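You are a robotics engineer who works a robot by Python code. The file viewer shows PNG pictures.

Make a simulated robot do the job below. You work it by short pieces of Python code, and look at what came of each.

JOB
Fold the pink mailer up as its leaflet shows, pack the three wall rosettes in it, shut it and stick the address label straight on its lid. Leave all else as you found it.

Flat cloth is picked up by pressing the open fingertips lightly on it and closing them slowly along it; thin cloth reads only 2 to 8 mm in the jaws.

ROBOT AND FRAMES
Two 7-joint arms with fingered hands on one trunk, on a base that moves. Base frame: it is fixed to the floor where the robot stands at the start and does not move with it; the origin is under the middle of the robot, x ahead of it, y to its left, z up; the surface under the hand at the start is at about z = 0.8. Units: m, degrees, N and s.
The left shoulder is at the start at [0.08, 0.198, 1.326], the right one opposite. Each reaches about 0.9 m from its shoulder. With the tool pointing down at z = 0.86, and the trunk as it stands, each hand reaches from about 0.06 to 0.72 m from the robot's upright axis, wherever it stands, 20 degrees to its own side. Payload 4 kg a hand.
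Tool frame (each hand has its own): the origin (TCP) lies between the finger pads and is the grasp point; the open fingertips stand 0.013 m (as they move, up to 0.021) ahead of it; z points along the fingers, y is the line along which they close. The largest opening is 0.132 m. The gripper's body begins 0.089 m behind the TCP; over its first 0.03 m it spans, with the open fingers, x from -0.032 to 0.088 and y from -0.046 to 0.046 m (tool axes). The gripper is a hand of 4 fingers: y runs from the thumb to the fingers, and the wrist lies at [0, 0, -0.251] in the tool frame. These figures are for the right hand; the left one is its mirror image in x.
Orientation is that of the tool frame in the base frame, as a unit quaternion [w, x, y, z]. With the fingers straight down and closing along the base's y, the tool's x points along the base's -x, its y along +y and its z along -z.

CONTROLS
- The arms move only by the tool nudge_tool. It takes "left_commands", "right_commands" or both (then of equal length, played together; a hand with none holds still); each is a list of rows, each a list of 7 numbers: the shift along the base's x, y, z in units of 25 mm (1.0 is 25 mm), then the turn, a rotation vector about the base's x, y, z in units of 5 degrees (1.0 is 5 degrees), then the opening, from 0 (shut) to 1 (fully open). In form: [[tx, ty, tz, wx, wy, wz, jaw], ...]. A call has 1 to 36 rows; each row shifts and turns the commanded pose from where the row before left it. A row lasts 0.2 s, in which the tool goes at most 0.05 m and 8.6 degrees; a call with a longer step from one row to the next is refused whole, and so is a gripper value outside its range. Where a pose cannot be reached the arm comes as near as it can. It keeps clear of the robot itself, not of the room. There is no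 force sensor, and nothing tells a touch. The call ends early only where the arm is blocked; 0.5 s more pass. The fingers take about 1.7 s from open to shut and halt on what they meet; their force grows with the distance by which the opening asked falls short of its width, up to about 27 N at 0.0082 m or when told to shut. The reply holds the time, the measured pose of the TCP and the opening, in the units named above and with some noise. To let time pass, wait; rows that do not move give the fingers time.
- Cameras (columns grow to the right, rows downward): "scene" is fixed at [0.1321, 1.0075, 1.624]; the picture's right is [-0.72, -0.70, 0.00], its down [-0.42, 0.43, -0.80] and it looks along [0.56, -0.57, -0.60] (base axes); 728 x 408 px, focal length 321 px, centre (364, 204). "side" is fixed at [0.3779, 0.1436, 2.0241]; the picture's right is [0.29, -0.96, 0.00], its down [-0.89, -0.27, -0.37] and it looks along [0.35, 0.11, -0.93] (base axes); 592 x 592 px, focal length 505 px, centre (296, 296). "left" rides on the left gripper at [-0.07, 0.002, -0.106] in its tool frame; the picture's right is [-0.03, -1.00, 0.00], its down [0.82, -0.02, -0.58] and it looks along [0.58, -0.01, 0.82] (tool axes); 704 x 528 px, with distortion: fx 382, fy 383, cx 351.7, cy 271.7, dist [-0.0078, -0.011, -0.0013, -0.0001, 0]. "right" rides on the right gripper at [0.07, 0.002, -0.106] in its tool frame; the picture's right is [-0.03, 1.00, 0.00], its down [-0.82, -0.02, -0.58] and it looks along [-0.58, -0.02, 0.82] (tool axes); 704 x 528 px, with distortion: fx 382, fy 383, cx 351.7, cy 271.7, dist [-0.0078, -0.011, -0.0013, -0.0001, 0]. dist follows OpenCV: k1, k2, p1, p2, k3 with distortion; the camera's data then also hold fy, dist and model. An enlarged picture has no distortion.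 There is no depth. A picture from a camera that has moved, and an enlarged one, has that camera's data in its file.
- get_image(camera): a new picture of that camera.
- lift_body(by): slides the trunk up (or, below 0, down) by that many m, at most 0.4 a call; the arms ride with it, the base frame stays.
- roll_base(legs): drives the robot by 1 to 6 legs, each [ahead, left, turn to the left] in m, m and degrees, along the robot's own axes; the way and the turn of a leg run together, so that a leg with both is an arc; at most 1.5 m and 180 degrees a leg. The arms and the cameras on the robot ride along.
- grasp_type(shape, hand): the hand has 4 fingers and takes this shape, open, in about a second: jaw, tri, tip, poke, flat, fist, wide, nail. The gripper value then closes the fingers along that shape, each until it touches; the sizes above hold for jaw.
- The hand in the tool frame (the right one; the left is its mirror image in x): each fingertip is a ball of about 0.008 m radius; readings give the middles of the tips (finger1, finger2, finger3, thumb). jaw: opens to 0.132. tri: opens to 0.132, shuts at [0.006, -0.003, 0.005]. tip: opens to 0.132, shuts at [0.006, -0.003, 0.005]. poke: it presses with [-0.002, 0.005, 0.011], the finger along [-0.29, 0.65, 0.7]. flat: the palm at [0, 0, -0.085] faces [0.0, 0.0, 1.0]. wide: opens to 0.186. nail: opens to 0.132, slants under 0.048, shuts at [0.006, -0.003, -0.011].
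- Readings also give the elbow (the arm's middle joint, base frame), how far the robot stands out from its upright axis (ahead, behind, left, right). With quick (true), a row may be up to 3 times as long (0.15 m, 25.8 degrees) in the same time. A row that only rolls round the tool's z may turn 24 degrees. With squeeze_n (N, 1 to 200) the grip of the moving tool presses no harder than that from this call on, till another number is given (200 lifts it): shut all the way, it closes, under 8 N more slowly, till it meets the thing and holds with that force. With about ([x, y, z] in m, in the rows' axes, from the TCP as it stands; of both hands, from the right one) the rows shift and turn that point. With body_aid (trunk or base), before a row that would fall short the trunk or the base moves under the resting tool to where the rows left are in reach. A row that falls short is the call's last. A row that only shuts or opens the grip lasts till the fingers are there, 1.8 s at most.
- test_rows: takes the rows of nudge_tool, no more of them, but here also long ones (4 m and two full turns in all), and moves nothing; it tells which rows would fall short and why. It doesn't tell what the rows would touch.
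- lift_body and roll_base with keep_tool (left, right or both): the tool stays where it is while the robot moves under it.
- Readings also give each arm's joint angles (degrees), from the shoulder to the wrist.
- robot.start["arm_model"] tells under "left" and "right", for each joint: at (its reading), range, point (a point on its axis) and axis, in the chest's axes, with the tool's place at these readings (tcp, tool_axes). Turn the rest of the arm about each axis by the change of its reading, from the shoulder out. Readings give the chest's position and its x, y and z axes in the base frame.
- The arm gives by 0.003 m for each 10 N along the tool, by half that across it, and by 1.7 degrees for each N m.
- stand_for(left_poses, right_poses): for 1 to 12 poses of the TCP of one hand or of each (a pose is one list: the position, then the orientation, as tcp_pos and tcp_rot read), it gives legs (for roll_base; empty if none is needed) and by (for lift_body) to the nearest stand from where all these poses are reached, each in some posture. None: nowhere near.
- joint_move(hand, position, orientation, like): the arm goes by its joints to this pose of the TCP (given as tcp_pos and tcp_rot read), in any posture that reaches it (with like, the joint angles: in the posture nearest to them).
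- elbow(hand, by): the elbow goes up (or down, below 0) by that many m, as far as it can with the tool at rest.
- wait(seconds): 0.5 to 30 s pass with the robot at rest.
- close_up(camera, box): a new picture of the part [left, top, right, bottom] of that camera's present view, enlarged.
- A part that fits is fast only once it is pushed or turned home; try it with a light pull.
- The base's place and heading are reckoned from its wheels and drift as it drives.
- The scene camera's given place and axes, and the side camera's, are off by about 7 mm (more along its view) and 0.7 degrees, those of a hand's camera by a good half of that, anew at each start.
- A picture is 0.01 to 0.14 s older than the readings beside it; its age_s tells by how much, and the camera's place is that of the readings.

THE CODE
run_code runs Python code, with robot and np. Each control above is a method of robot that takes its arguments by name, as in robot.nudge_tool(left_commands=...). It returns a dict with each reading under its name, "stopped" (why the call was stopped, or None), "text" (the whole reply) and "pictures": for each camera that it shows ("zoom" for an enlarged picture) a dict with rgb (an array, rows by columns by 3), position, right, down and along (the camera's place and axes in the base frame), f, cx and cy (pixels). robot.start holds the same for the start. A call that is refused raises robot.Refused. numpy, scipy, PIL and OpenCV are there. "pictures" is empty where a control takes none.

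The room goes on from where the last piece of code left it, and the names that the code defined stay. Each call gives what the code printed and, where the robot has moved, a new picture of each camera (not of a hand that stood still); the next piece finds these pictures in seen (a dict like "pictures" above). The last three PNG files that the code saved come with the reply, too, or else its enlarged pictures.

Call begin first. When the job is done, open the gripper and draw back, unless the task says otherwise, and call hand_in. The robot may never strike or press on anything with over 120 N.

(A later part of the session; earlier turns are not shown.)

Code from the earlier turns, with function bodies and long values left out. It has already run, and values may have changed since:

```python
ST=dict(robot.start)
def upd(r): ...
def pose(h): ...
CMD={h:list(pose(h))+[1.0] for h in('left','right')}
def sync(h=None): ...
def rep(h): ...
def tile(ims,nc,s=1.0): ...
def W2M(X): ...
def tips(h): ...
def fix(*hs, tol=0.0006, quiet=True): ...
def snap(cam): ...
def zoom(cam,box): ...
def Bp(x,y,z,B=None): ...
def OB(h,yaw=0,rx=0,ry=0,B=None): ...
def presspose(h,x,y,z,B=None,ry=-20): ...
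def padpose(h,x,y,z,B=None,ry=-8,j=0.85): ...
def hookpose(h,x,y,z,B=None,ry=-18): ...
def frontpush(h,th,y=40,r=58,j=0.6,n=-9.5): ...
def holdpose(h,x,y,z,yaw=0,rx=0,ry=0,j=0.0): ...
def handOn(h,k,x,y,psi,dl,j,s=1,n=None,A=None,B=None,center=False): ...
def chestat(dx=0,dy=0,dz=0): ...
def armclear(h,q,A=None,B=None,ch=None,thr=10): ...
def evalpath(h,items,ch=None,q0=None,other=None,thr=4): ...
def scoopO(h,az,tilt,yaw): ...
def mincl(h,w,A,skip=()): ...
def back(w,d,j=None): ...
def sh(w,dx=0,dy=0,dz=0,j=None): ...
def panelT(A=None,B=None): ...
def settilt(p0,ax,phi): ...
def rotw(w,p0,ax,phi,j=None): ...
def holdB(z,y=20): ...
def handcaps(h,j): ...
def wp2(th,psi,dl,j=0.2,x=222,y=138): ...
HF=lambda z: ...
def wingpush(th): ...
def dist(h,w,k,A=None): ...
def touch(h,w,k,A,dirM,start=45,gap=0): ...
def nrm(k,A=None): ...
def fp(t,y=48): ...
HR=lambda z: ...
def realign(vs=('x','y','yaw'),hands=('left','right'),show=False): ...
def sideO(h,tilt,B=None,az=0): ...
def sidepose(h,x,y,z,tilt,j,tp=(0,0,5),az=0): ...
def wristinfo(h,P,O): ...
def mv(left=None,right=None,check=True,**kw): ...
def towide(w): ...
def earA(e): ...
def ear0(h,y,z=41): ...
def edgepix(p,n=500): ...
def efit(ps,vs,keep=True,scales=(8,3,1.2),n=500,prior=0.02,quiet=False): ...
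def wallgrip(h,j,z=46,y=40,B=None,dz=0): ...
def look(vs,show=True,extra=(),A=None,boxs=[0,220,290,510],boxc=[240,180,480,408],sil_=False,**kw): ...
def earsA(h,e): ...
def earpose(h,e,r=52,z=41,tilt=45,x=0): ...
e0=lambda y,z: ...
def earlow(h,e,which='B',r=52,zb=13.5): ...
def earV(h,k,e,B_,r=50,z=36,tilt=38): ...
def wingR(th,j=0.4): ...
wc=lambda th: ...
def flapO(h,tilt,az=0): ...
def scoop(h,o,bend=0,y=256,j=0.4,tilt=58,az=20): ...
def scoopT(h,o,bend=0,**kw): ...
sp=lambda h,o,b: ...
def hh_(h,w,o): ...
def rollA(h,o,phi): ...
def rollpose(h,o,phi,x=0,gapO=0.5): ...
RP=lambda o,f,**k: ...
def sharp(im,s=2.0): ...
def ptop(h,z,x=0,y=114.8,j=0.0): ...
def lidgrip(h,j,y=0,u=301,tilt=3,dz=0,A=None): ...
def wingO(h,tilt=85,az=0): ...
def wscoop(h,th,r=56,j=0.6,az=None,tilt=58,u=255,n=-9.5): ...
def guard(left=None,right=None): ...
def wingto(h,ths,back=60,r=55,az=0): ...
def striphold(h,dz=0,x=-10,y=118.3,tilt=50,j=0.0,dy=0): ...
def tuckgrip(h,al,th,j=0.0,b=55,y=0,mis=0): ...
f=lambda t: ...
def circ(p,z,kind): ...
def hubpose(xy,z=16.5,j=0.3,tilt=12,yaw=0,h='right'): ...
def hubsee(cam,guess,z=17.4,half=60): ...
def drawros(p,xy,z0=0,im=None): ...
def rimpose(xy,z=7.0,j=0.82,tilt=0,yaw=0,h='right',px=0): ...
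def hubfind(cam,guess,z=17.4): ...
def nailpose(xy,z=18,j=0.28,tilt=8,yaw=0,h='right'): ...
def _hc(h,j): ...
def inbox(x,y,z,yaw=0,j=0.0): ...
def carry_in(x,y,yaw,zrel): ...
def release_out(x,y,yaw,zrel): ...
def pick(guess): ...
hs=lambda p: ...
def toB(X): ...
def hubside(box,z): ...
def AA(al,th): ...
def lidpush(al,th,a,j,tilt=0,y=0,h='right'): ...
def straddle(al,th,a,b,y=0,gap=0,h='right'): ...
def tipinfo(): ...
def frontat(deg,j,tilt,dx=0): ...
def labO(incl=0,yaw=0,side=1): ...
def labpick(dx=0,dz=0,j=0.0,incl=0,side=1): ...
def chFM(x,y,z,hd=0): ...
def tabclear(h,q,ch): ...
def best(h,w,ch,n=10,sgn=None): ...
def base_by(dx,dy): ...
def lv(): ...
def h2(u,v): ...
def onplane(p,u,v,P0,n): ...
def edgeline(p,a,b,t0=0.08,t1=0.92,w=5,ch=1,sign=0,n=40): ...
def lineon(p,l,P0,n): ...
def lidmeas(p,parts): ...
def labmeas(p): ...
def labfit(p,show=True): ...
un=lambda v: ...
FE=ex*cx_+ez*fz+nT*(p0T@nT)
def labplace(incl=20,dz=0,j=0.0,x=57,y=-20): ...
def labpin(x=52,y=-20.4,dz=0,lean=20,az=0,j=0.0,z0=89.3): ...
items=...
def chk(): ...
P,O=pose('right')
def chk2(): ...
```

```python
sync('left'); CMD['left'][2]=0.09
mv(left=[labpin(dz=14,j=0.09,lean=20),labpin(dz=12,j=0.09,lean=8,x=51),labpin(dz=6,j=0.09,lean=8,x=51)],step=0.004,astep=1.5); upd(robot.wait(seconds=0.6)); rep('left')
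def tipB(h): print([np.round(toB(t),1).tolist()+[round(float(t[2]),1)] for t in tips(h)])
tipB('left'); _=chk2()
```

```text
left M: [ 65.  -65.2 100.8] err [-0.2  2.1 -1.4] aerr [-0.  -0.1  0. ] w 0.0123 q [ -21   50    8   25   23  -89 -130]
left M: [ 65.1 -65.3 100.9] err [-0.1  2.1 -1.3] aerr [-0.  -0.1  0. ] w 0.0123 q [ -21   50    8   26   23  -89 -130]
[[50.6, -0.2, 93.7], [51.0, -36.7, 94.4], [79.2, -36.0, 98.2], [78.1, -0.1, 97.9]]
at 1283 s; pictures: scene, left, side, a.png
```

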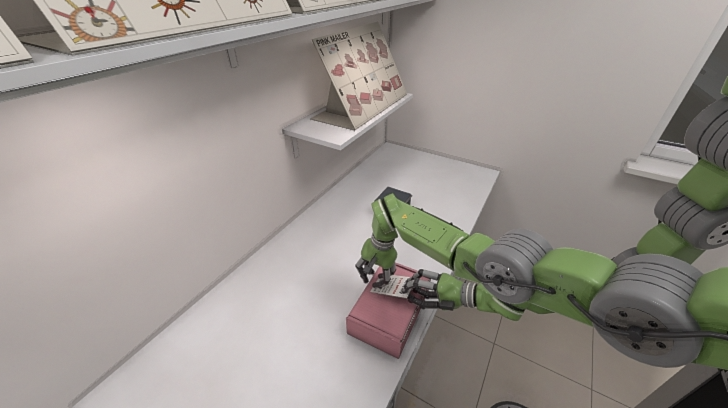

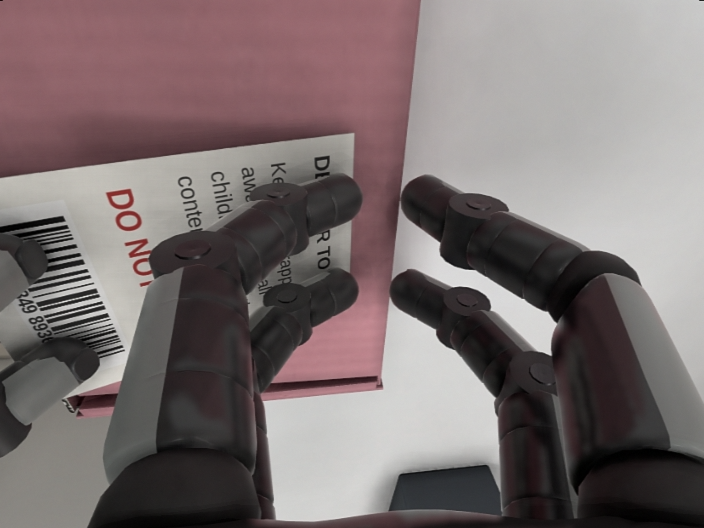

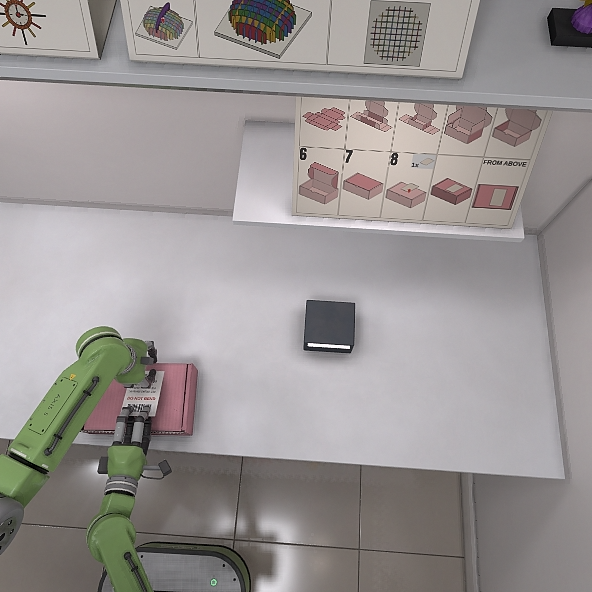

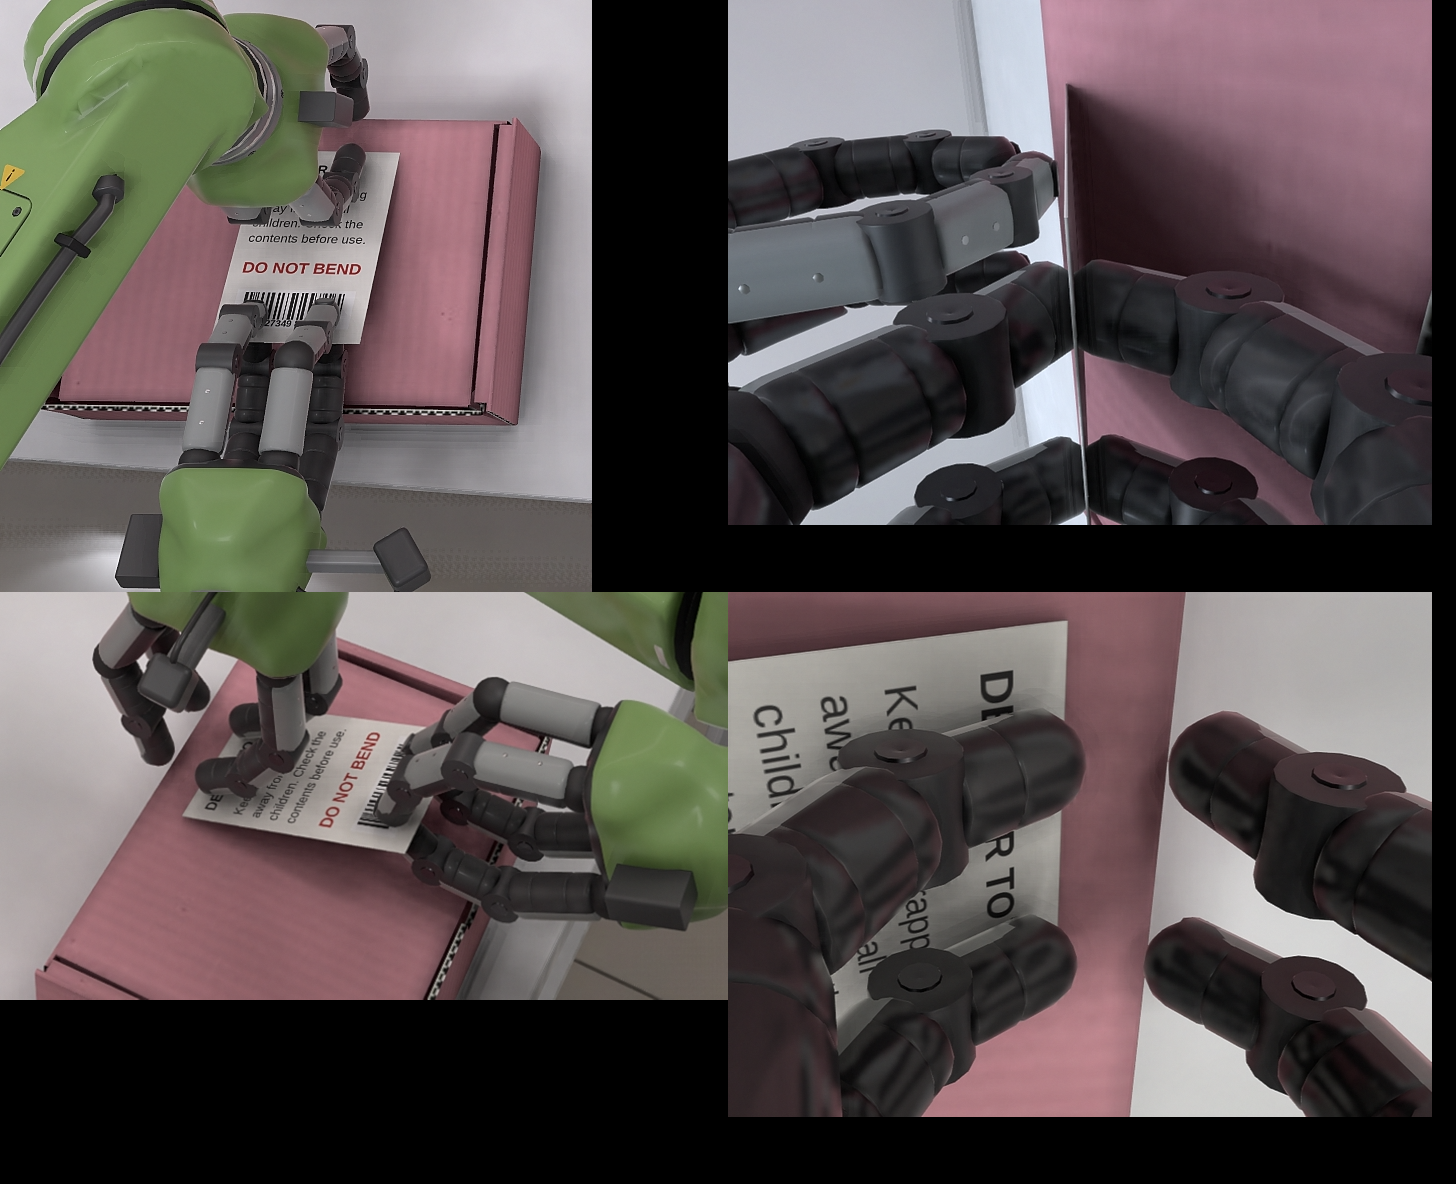

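```python
mv(left=[sh(tuple(CMD['left']),1.2,0,0)],step=0.001,quiet=True)
for k in range(3):
    mv(left=[sh(tuple(CMD['left']),0,0,-2.0)],step=0.001,quiet=True); upd(robot.wait(seconds=0.5)); rep('left'); tipB('left')
_=chk2()
```

```text
left M: [ 65.7 -66.6  98.4] err [-0.7  0.7 -1.8] aerr [-0.  -0.1  0. ] w 0.0123 q [ -21   50    7   25   23  -88 -130]
[[51.1, -1.6, 91.2], [51.6, -38.1, 91.9], [79.8, -37.4, 95.7], [78.6, -1.5, 95.4]]
left M: [ 64.8 -64.2  99.3] err [-1.6  3.2  1.1] aerr [-0.  -0.1  0. ] w 0.0124 q [ -21   50    6   25   22  -88 -130]
[[50.4, 0.9, 92.1], [50.8, -35.6, 92.8], [79.0, -34.9, 96.6], [77.8, 1.0, 96.3]]
left M: [ 65.6 -65.2  96.7] err [-0.8  2.2  0.5] aerr [-0.  -0.3  0. ] w 0.0119 q [ -21   51    6   24   22  -87 -131]
[[52.8, -0.2, 90.6], [53.5, -35.6, 88.7], [79.8, -35.9, 94.1], [78.6, -0.0, 93.8]]
at 1288 s; pictures: scene, left, side, a.png
```

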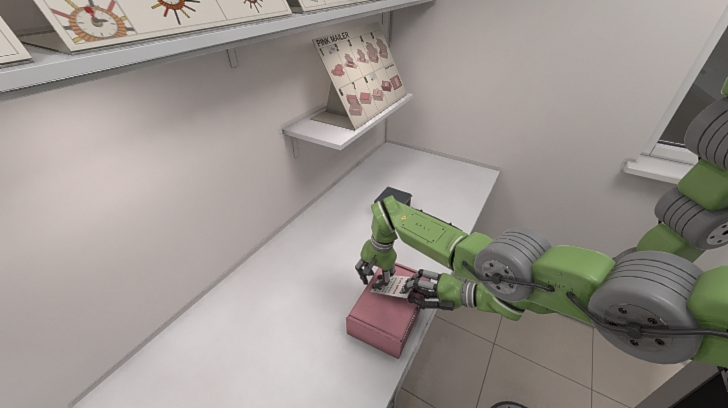

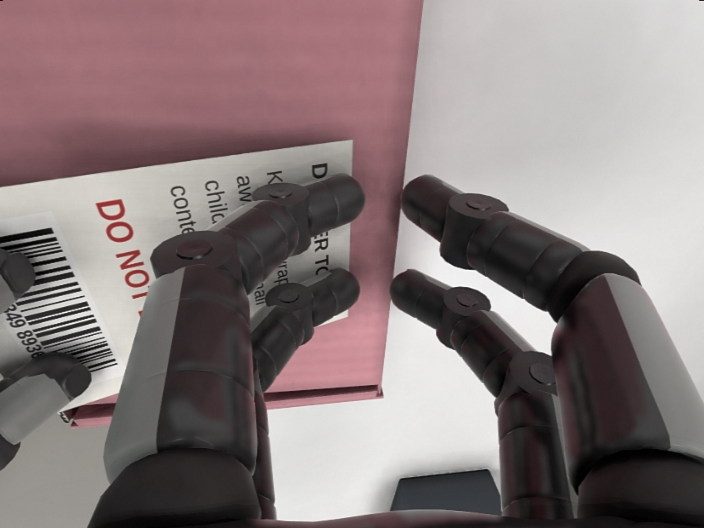

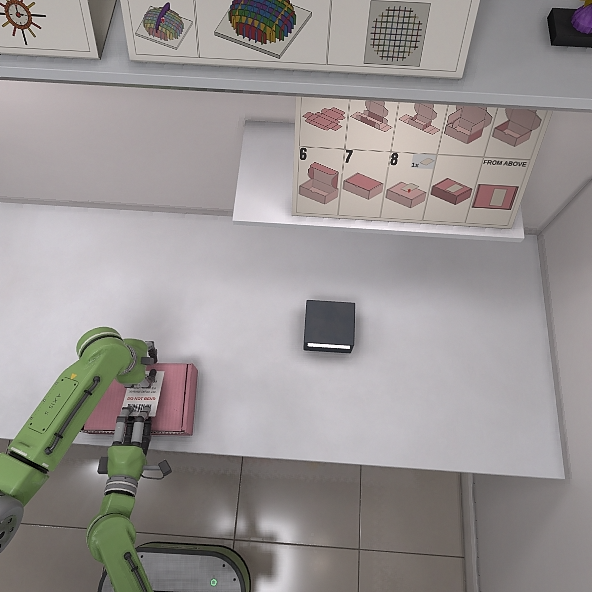

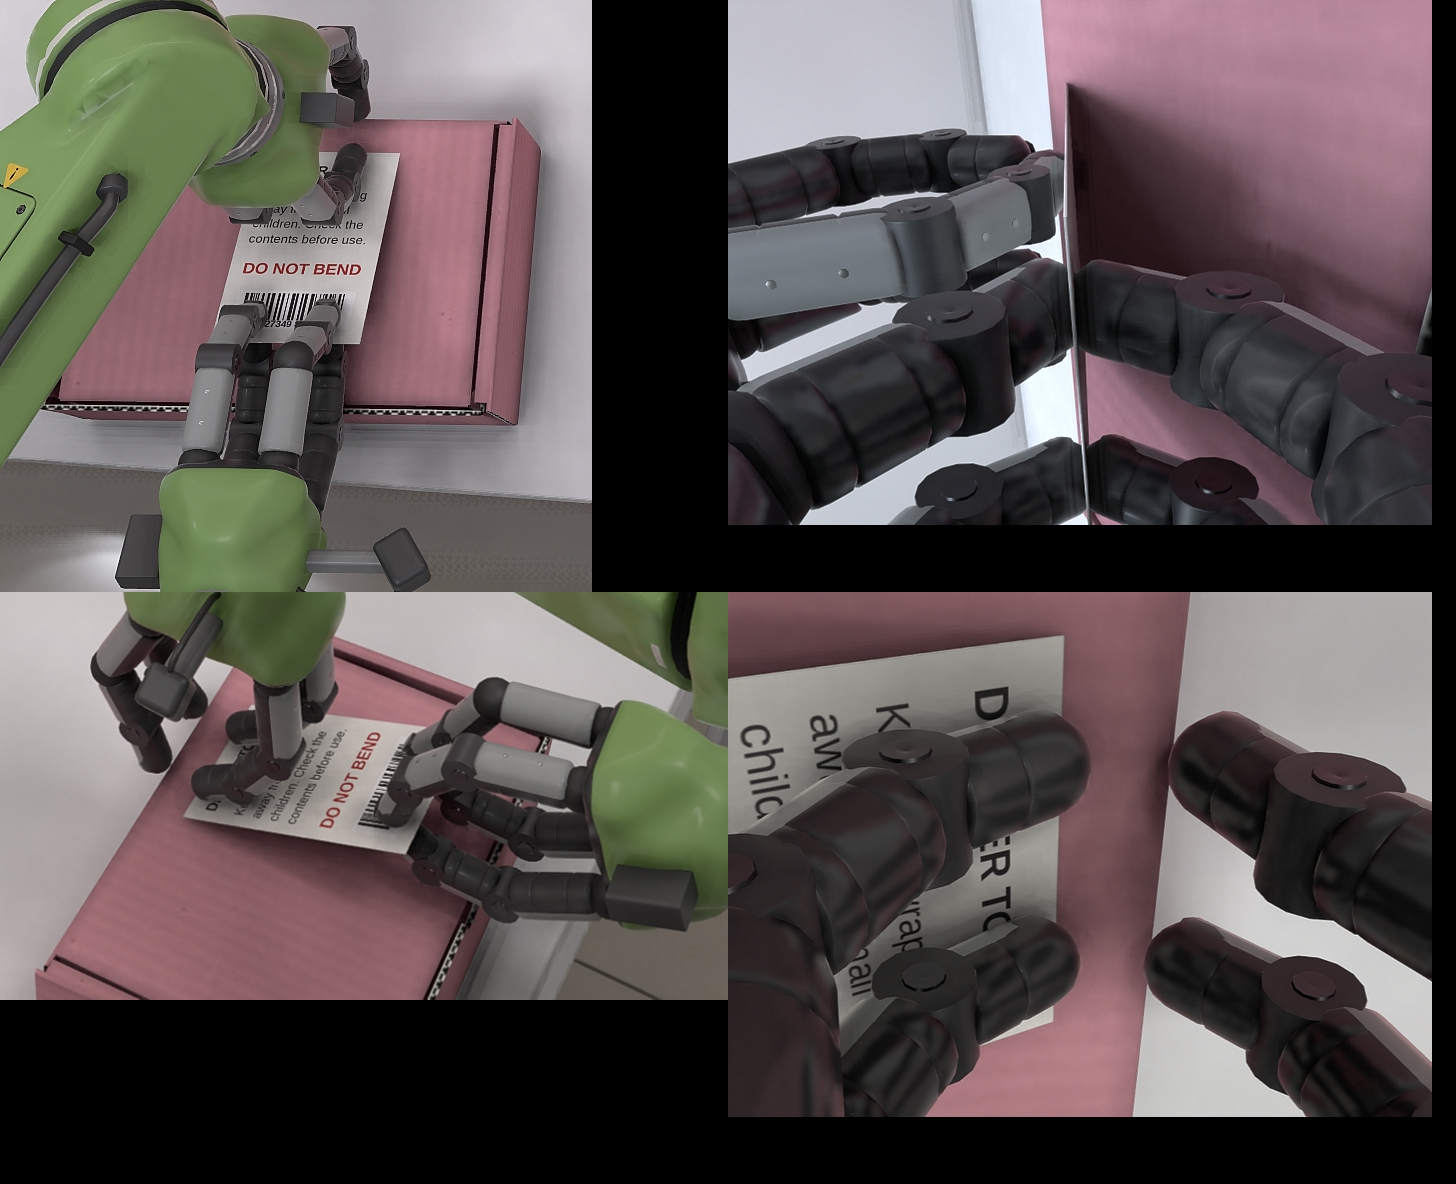

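```python
mv(left=[sh(tuple(CMD['left']),0,0,-2.0)],step=0.001,quiet=True); upd(robot.wait(seconds=0.5)); rep('left'); tipB('left')
w=tuple(CMD['right']); mv(right=[(w[0],w[1],0.09)],jstep=0.015); upd(robot.wait(seconds=0.6)); rep('right'); tipB('right'); rep('left'); tipB('left')
_=chk2()
```

```text
left M: [ 64.6 -64.5  97.7] err [-1.8  2.8  3.5] aerr [ 0.1 -0.2  0. ] w 0.012 q [ -21   52    5   24   22  -87 -131]
[[50.6, 0.6, 91.2], [51.6, -36.1, 90.9], [78.7, -35.2, 95.0], [77.5, 0.7, 94.8]]
right M: [-41.  -72.3 113.8] err [-2.8  0.6 -2.6] aerr [ 0.3  0.  -0. ] w 0.0106 q [-34  -9   4  91 110  40  58]
right M: [-39.8 -72.6 113.7] err [-1.7  0.2 -2.7] aerr [ 0.3  0.  -0. ] w 0.0105 q [-34  -9   4  91 110  40  58]
[[-41.3, -38.6, 105.3], [-42.0, -1.6, 105.9], [-35.9, -3.2, 120.3], [-35.3, -40.0, 119.0]]
left M: [ 64.6 -64.3  98. ] err [-1.8  3.   3.8] aerr [-0.  -0.3  0. ] w 0.0121 q [ -21   51    5   24   22  -87 -131]
[[50.6, 0.7, 91.5], [49.9, -35.7, 91.2], [78.8, -35.0, 95.4], [77.6, 0.9, 95.1]]
at 1292 s; pictures: scene, right, side, a.png
```

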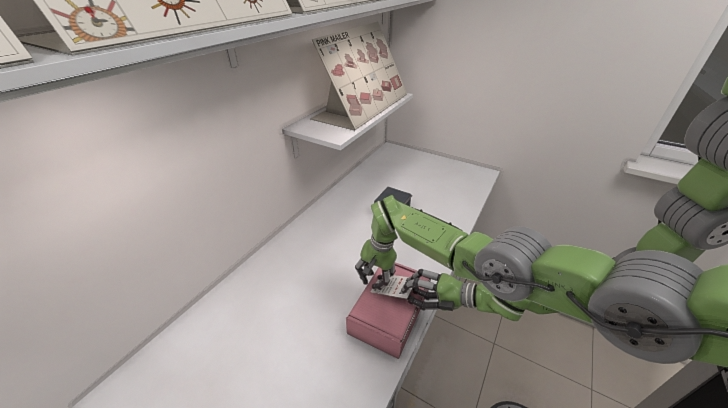

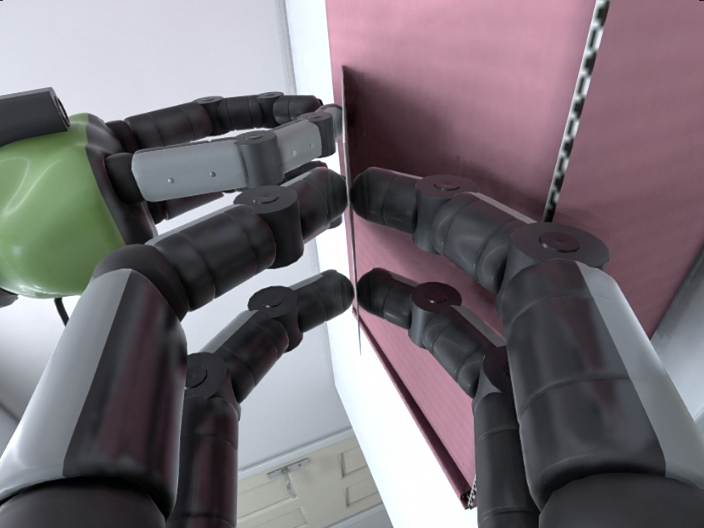

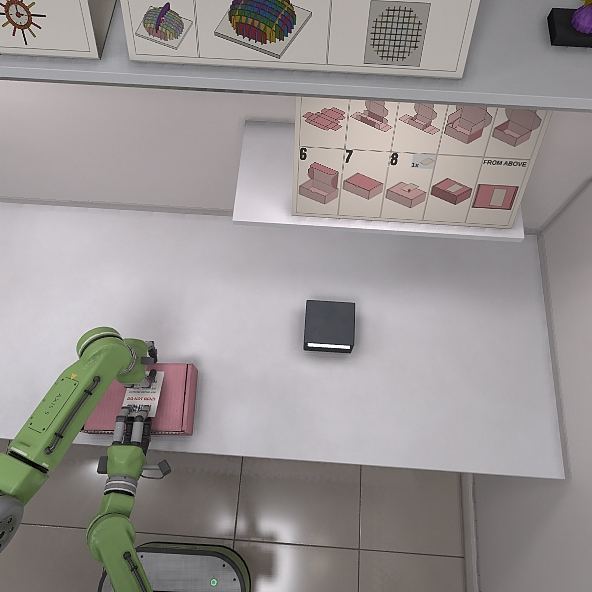

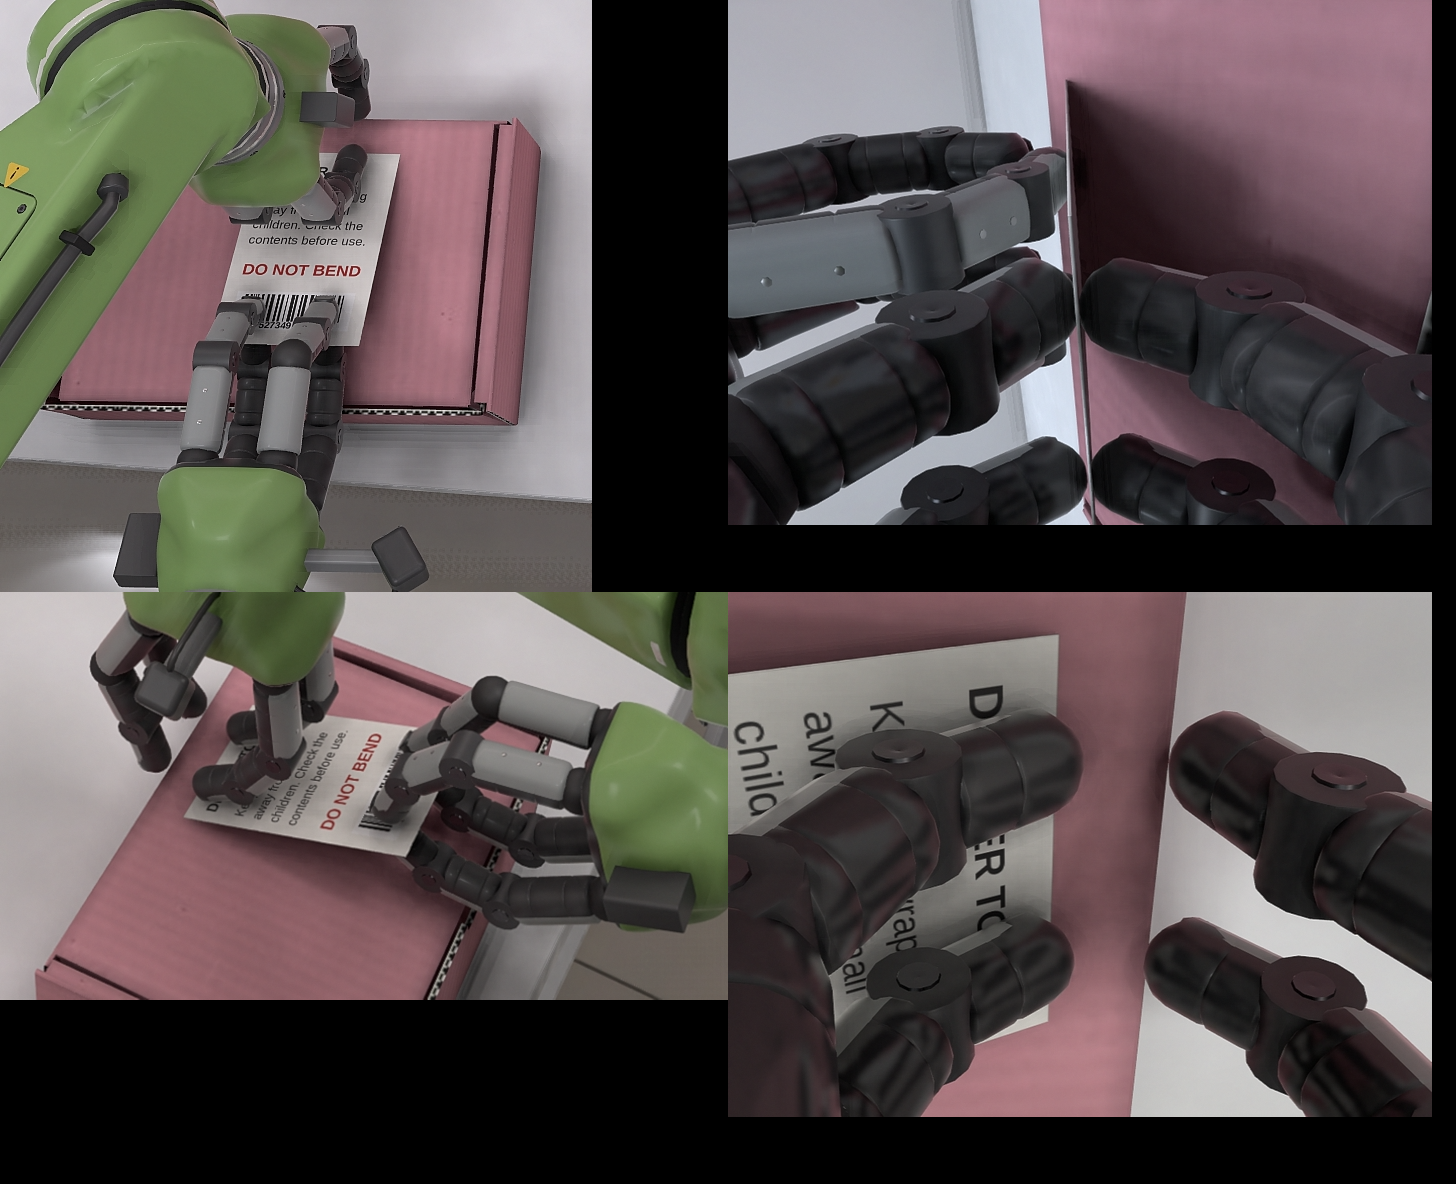

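```python
mv(left=[sh(tuple(CMD['left']),0.8,0,-2.5)],step=0.001,quiet=True); upd(robot.wait(seconds=0.7)); rep('left'); tipB('left'); print(np.array(ST['left_fingertips'])*1000); print(np.array(ST['right_fingertips'])*1000)
_=chk2()
```

```text
left M: [ 67.5 -63.8  96.1] err [0.3 3.5 4.4] aerr [-0.  -0.4 -0.1] w 0.0121 q [ -21   53    4   23   22  -86 -131]
[[54.3, 1.4, 88.9], [53.4, -34.9, 88.5], [81.7, -34.7, 93.5], [80.5, 1.2, 93.2]]
[[-18.4  13.2   5.3]
 [ 17.9  14.1   5.6]
 [ 17.7 -14.6   4.8]
 [-18.2 -13.4   4.9]]
[[ 18.2   7.3   2.4]
 [-18.8   8.4   2.2]
 [-17.8  -7.3   2.8]
 [ 18.2  -7.7   2. ]]
at 1294 s; pictures: scene, side, a.png
```

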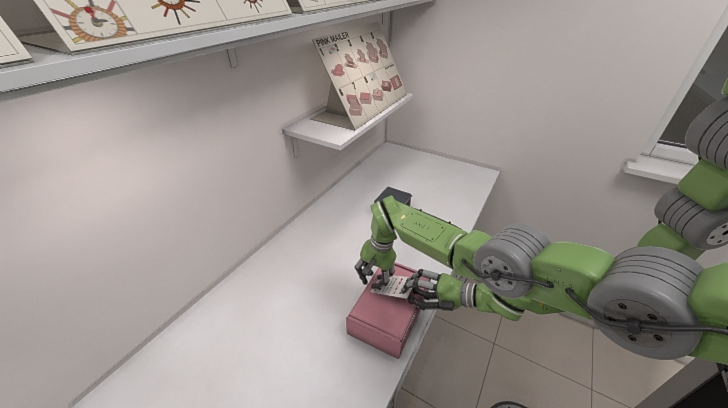

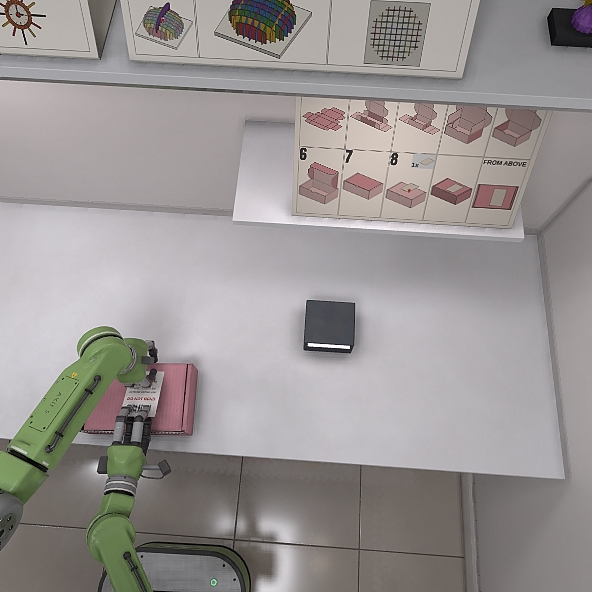

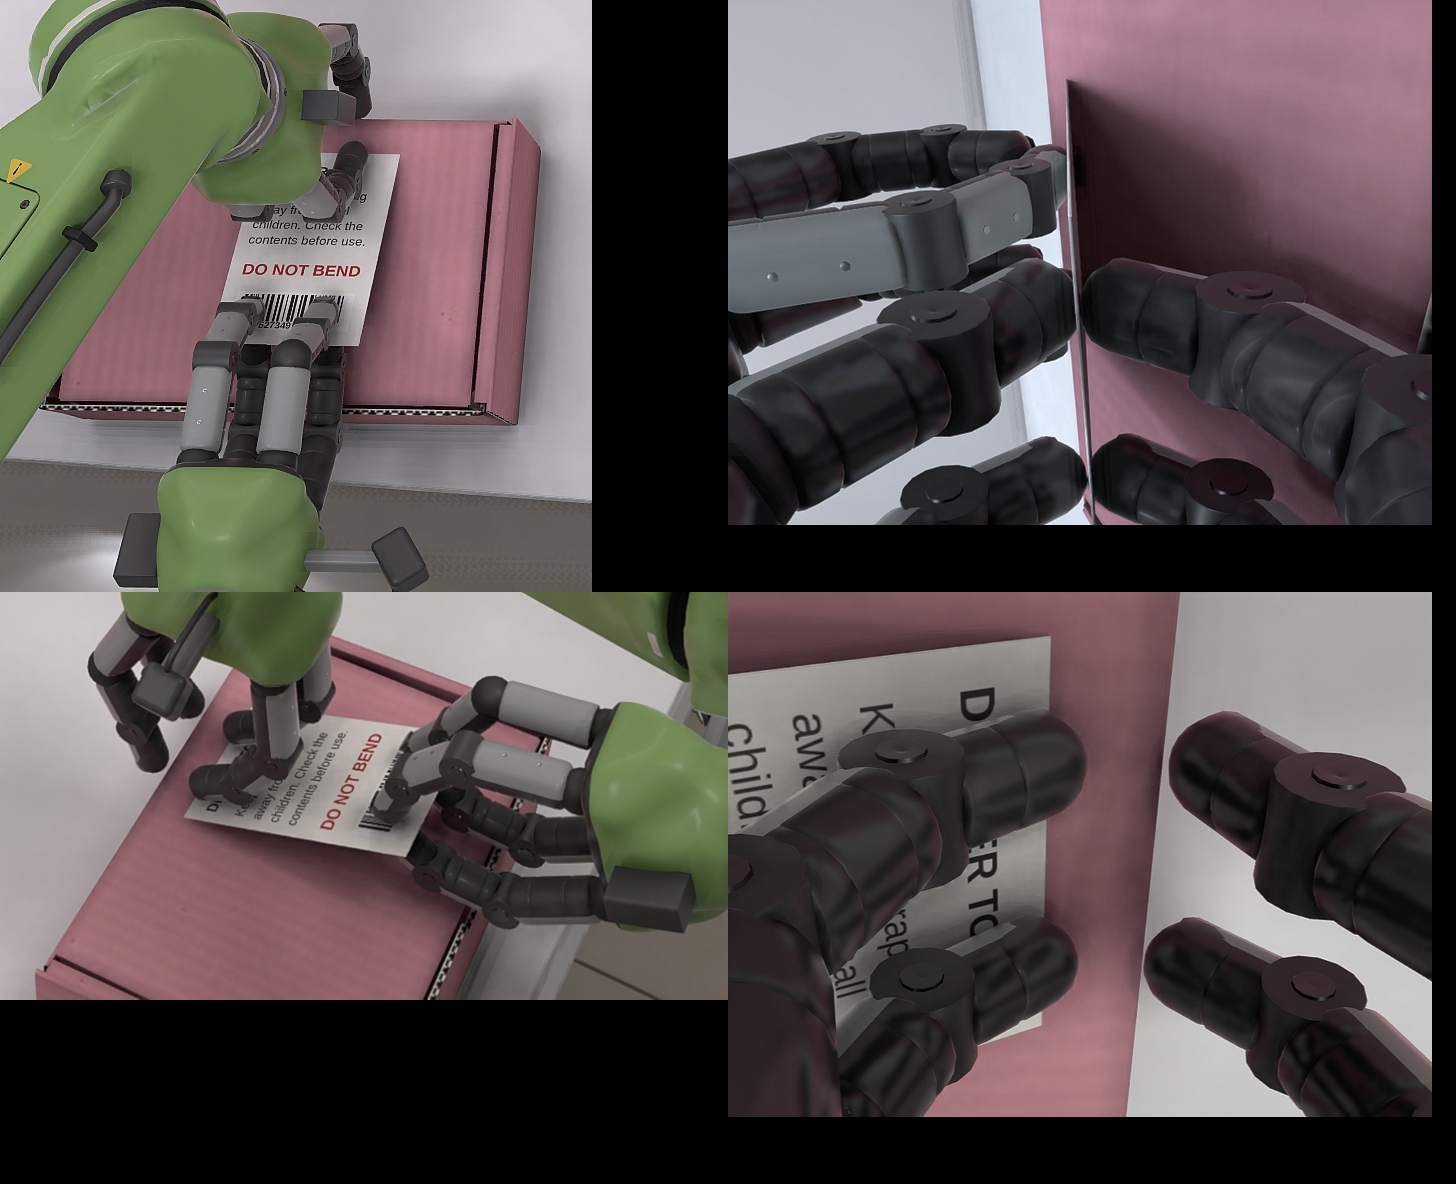

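```python
mv(left=[sh(tuple(CMD['left']),0,0,-2.0)],step=0.001,quiet=True); upd(robot.wait(seconds=0.7)); rep('left'); tipB('left')
w=sh(tuple(CMD['right']),0,0,2.5); mv(right=[(w[0],w[1],0.125)],jstep=0.008); upd(robot.wait(seconds=0.6)); rep('right'); tipB('right'); rep('left'); tipB('left')
_=chk2()
```

```text
left M: [ 67.8 -65.5  95.8] err [0.6 1.8 6.1] aerr [-0.1 -0.3 -0.2] w 0.0119 q [ -21   55    2   22   21  -85 -132]
[[54.6, -0.3, 88.6], [53.6, -36.6, 88.3], [81.9, -36.5, 93.2], [80.8, -0.6, 92.9]]
right M: [-40.6 -70.1 119.4] err [-2.5  2.8  0.5] aerr [ 0.3  0.  -0. ] w 0.0137 q [-35 -10   5  91 111  40  58]
right M: [-40.6 -70.1 119.4] err [-2.5  2.8  0.5] aerr [ 0.3  0.  -0. ] w 0.0138 q [-35  -9   5  91 111  40  58]
[[-41.1, -36.3, 108.5], [-42.9, 0.3, 108.7], [-34.7, -0.3, 128.7], [-34.9, -37.5, 126.9]]
left M: [ 68.  -65.8  94.9] err [0.8 1.6 5.2] aerr [-0.1 -0.3 -0.2] w 0.012 q [ -21   55    2   22   21  -85 -132]
[[53.6, -0.3, 87.5], [53.8, -36.8, 87.4], [82.0, -36.7, 92.3], [81.0, -0.8, 92.0]]
at 1298 s; pictures: scene, right, side, a.png
```

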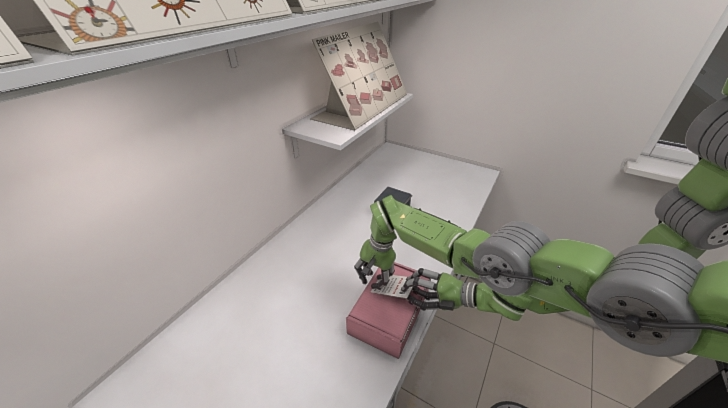

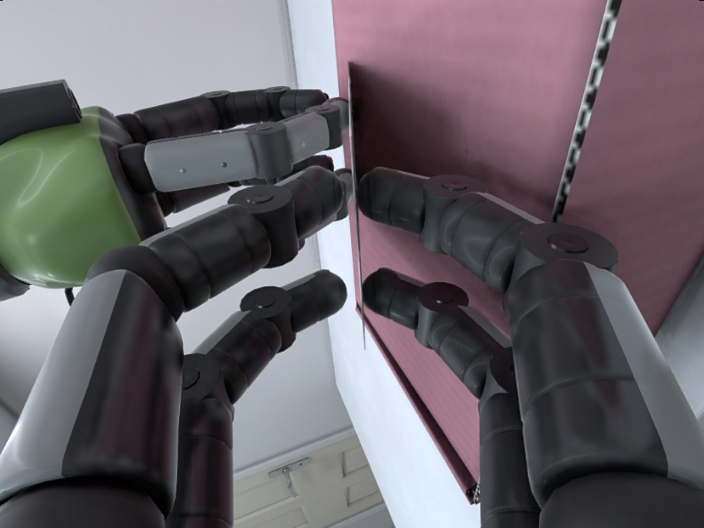

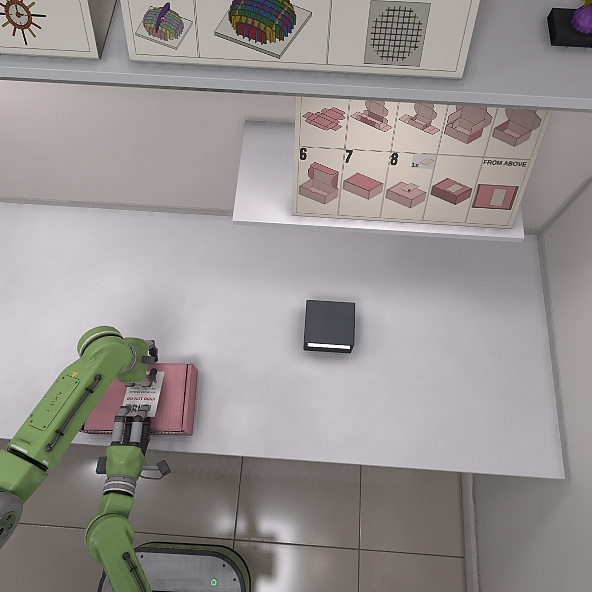

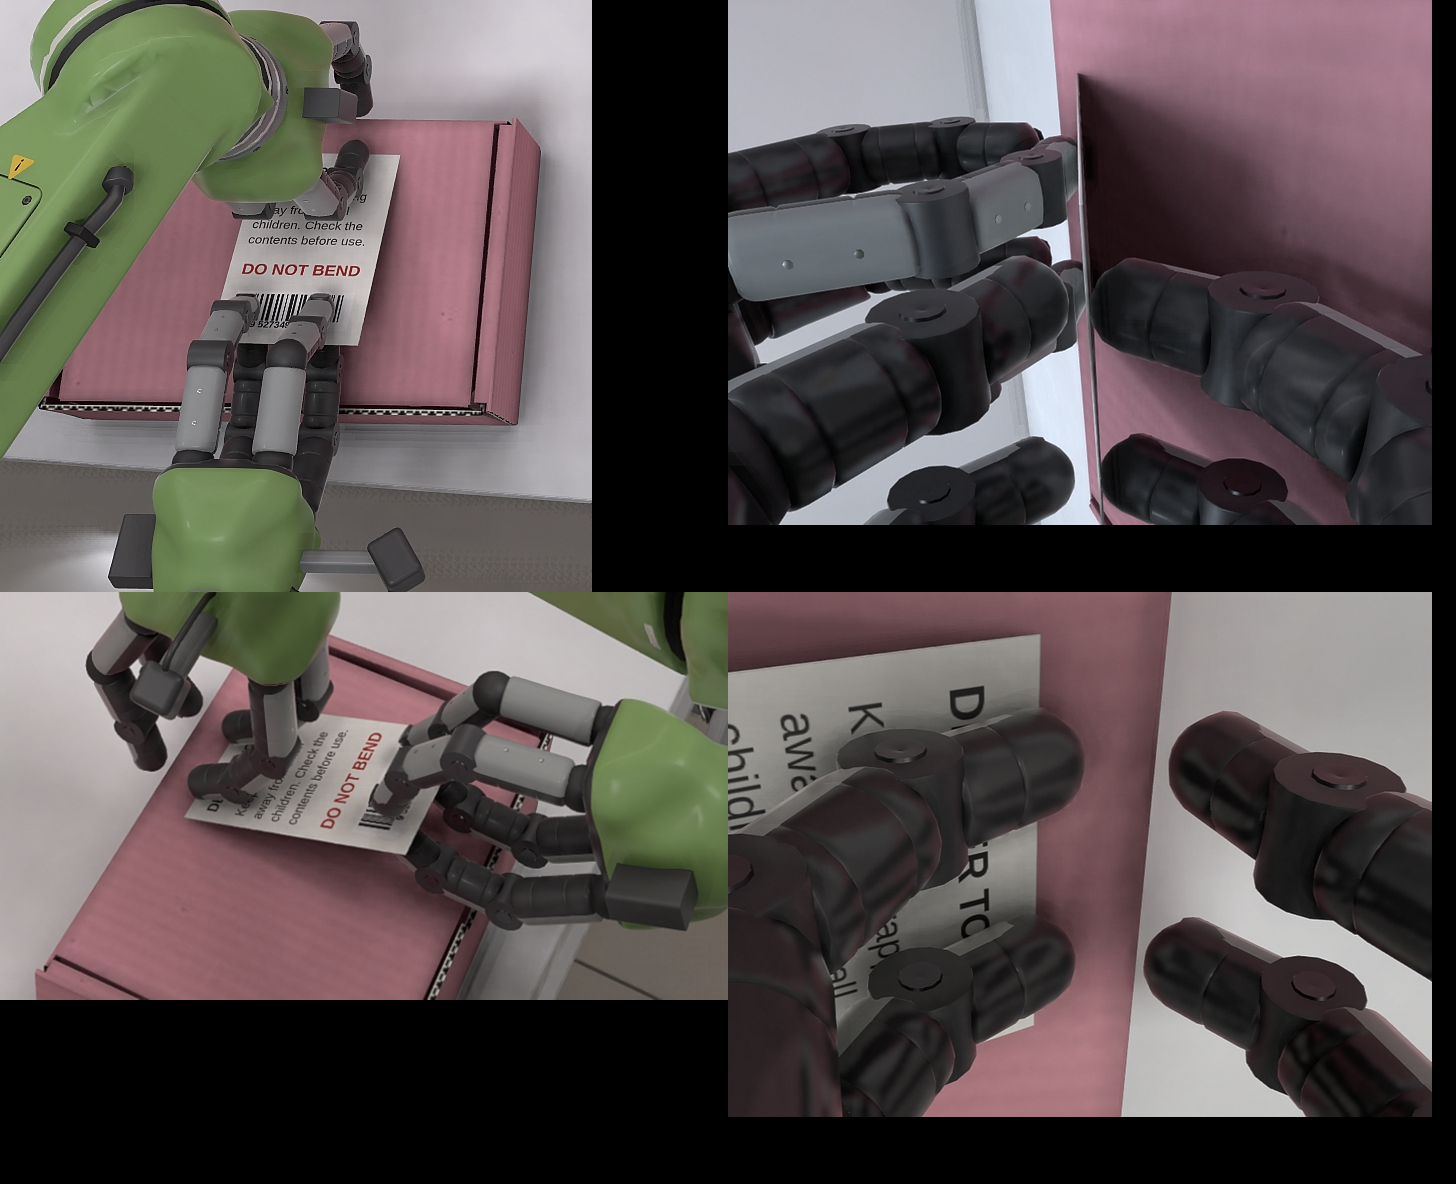

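```python
w=tuple(CMD['right'])
mv(right=[sh(w,-10,-0.5,-2),sh(w,-22,-1,-2)],step=0.0012); upd(robot.wait(seconds=0.6)); rep('right'); tipB('right'); rep('left'); tipB('left')
_=chk2()
```

```text
right M: [-63.4 -73.2 116.5] err [-3.3  0.7 -0.4] aerr [ 0.3  0.  -0. ] w 0.0167 q [-37 -13   4  94 108  43  60]
right M: [-63.4 -73.2 116.4] err [-3.3  0.7 -0.5] aerr [ 0.3  0.  -0. ] w 0.0167 q [-37 -13   4  94 108  43  60]
[[-65.9, -38.1, 98.6], [-66.3, -1.5, 100.4], [-53.8, -2.5, 130.7], [-53.8, -39.2, 128.4]]
left M: [ 67.7 -65.8  94.8] err [0.5 1.5 5.1] aerr [-0.1 -0.3 -0.2] w 0.0119 q [ -21   55    2   22   21  -84 -132]
[[53.4, -0.4, 87.4], [53.5, -36.9, 87.3], [81.8, -36.8, 92.2], [80.7, -0.8, 91.9]]
at 1303 s; pictures: scene, right, side, a.png
```

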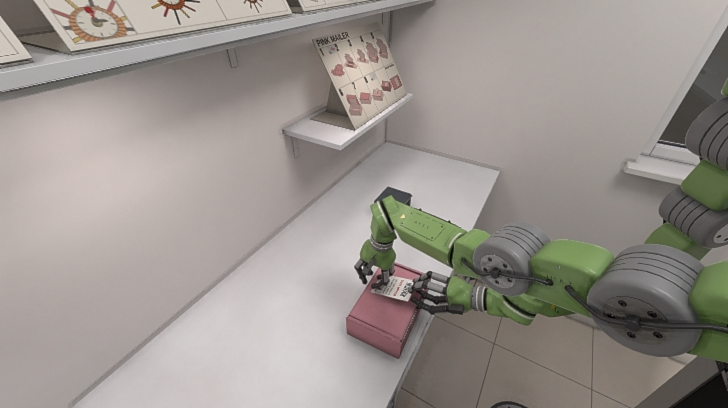

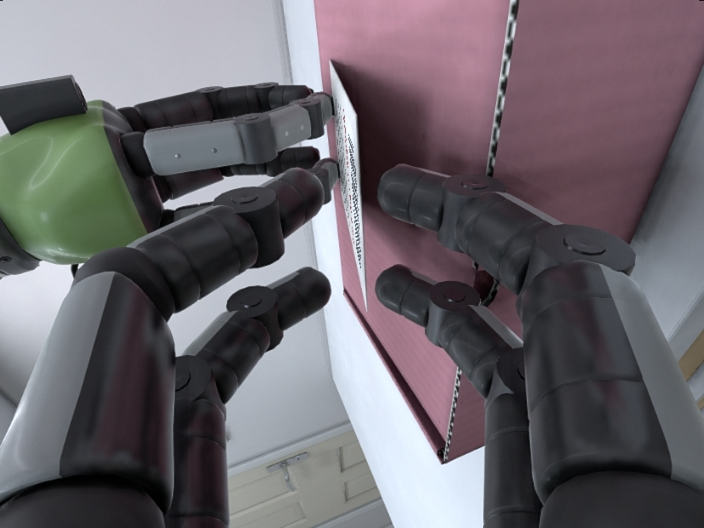

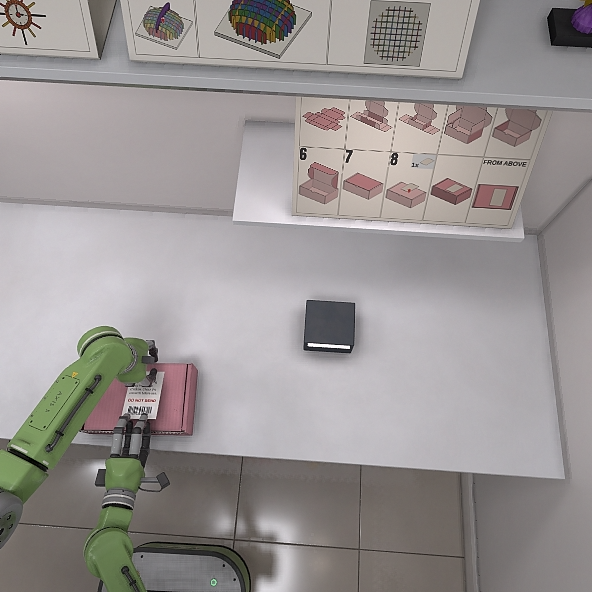

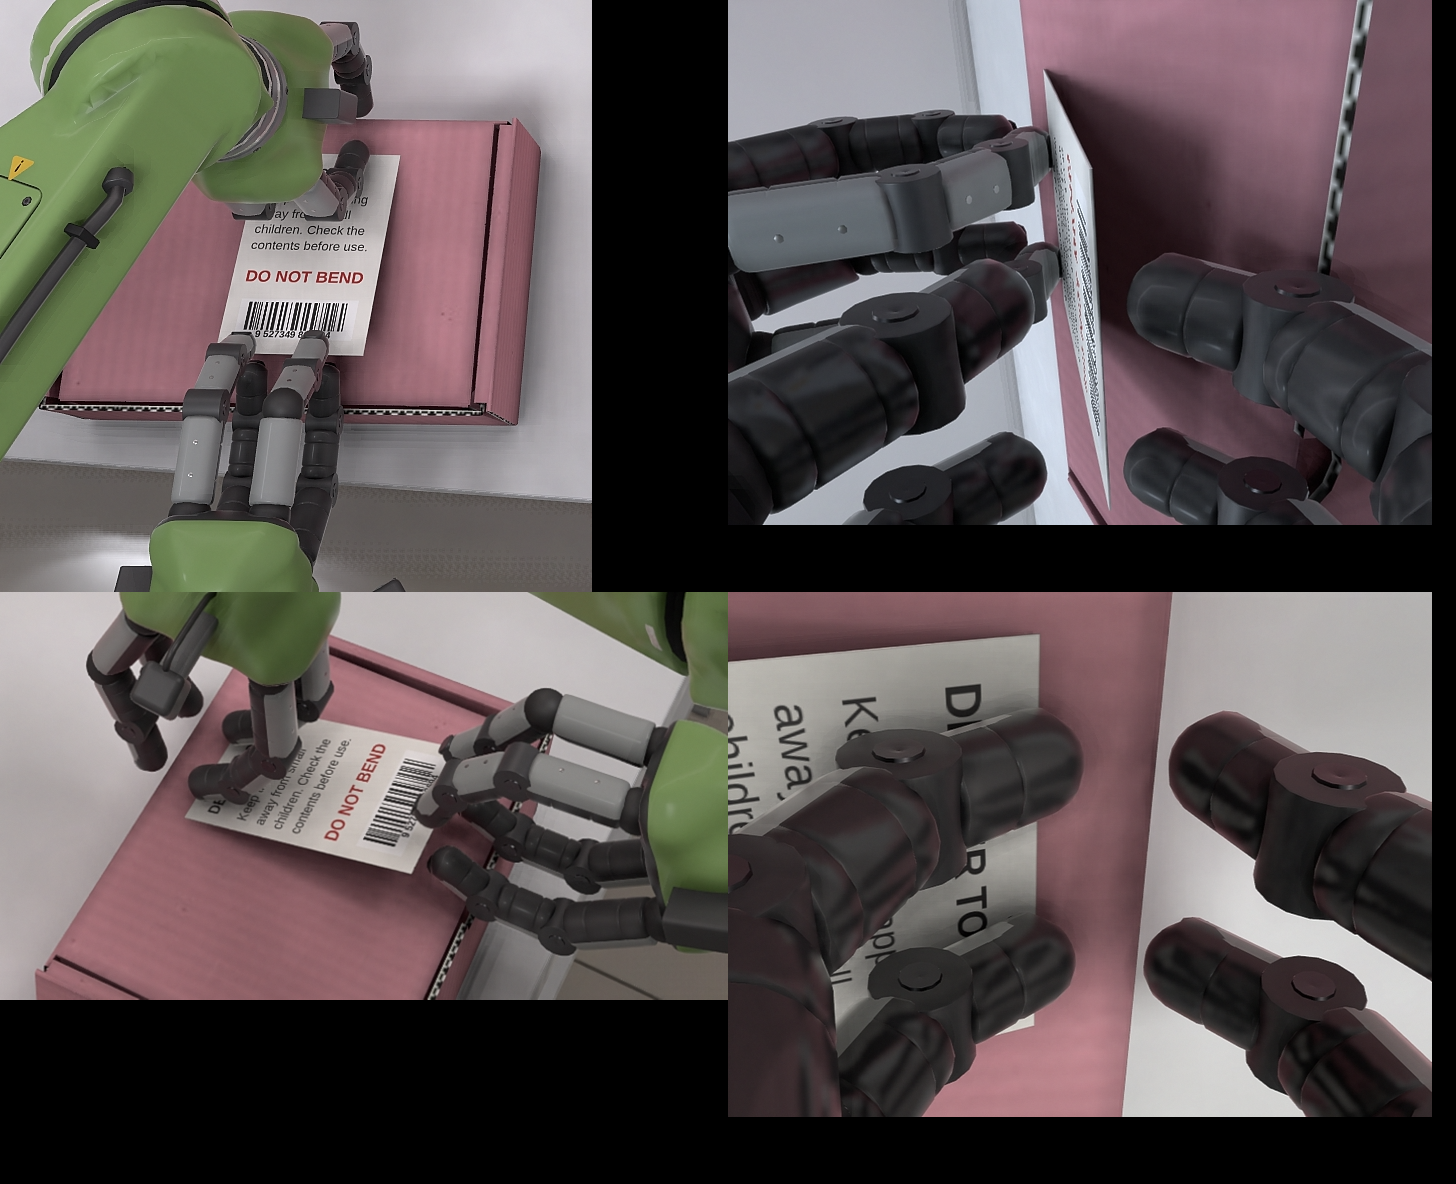

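```python
w=tuple(CMD['right'])
mv(right=[sh(w,-20,0,0)],step=0.004); upd(robot.wait(seconds=2)); rep('right'); rep('left'); tipB('left')
_=chk2()
```

```text
right M: [-82.1 -73.4 115.8] err [-2.   0.4 -1.1] aerr [ 0.6  0.1 -0.1] w 0.0167 q [-39 -15   5  96 106  45  61]
right M: [-81.9 -73.3 115.7] err [-1.7  0.6 -1.2] aerr [ 0.2 -0.  -0.1] w 0.0167 q [-39 -15   5  96 106  45  61]
left M: [ 67.8 -65.9  94.8] err [0.6 1.5 5.1] aerr [-0.1 -0.3 -0.2] w 0.012 q [ -21   55    2   22   21  -84 -132]
[[53.5, -0.4, 87.4], [53.6, -36.9, 87.3], [81.9, -36.8, 92.2], [80.8, -0.9, 91.9]]
at 1306 s; pictures: scene, right, side, a.png
```

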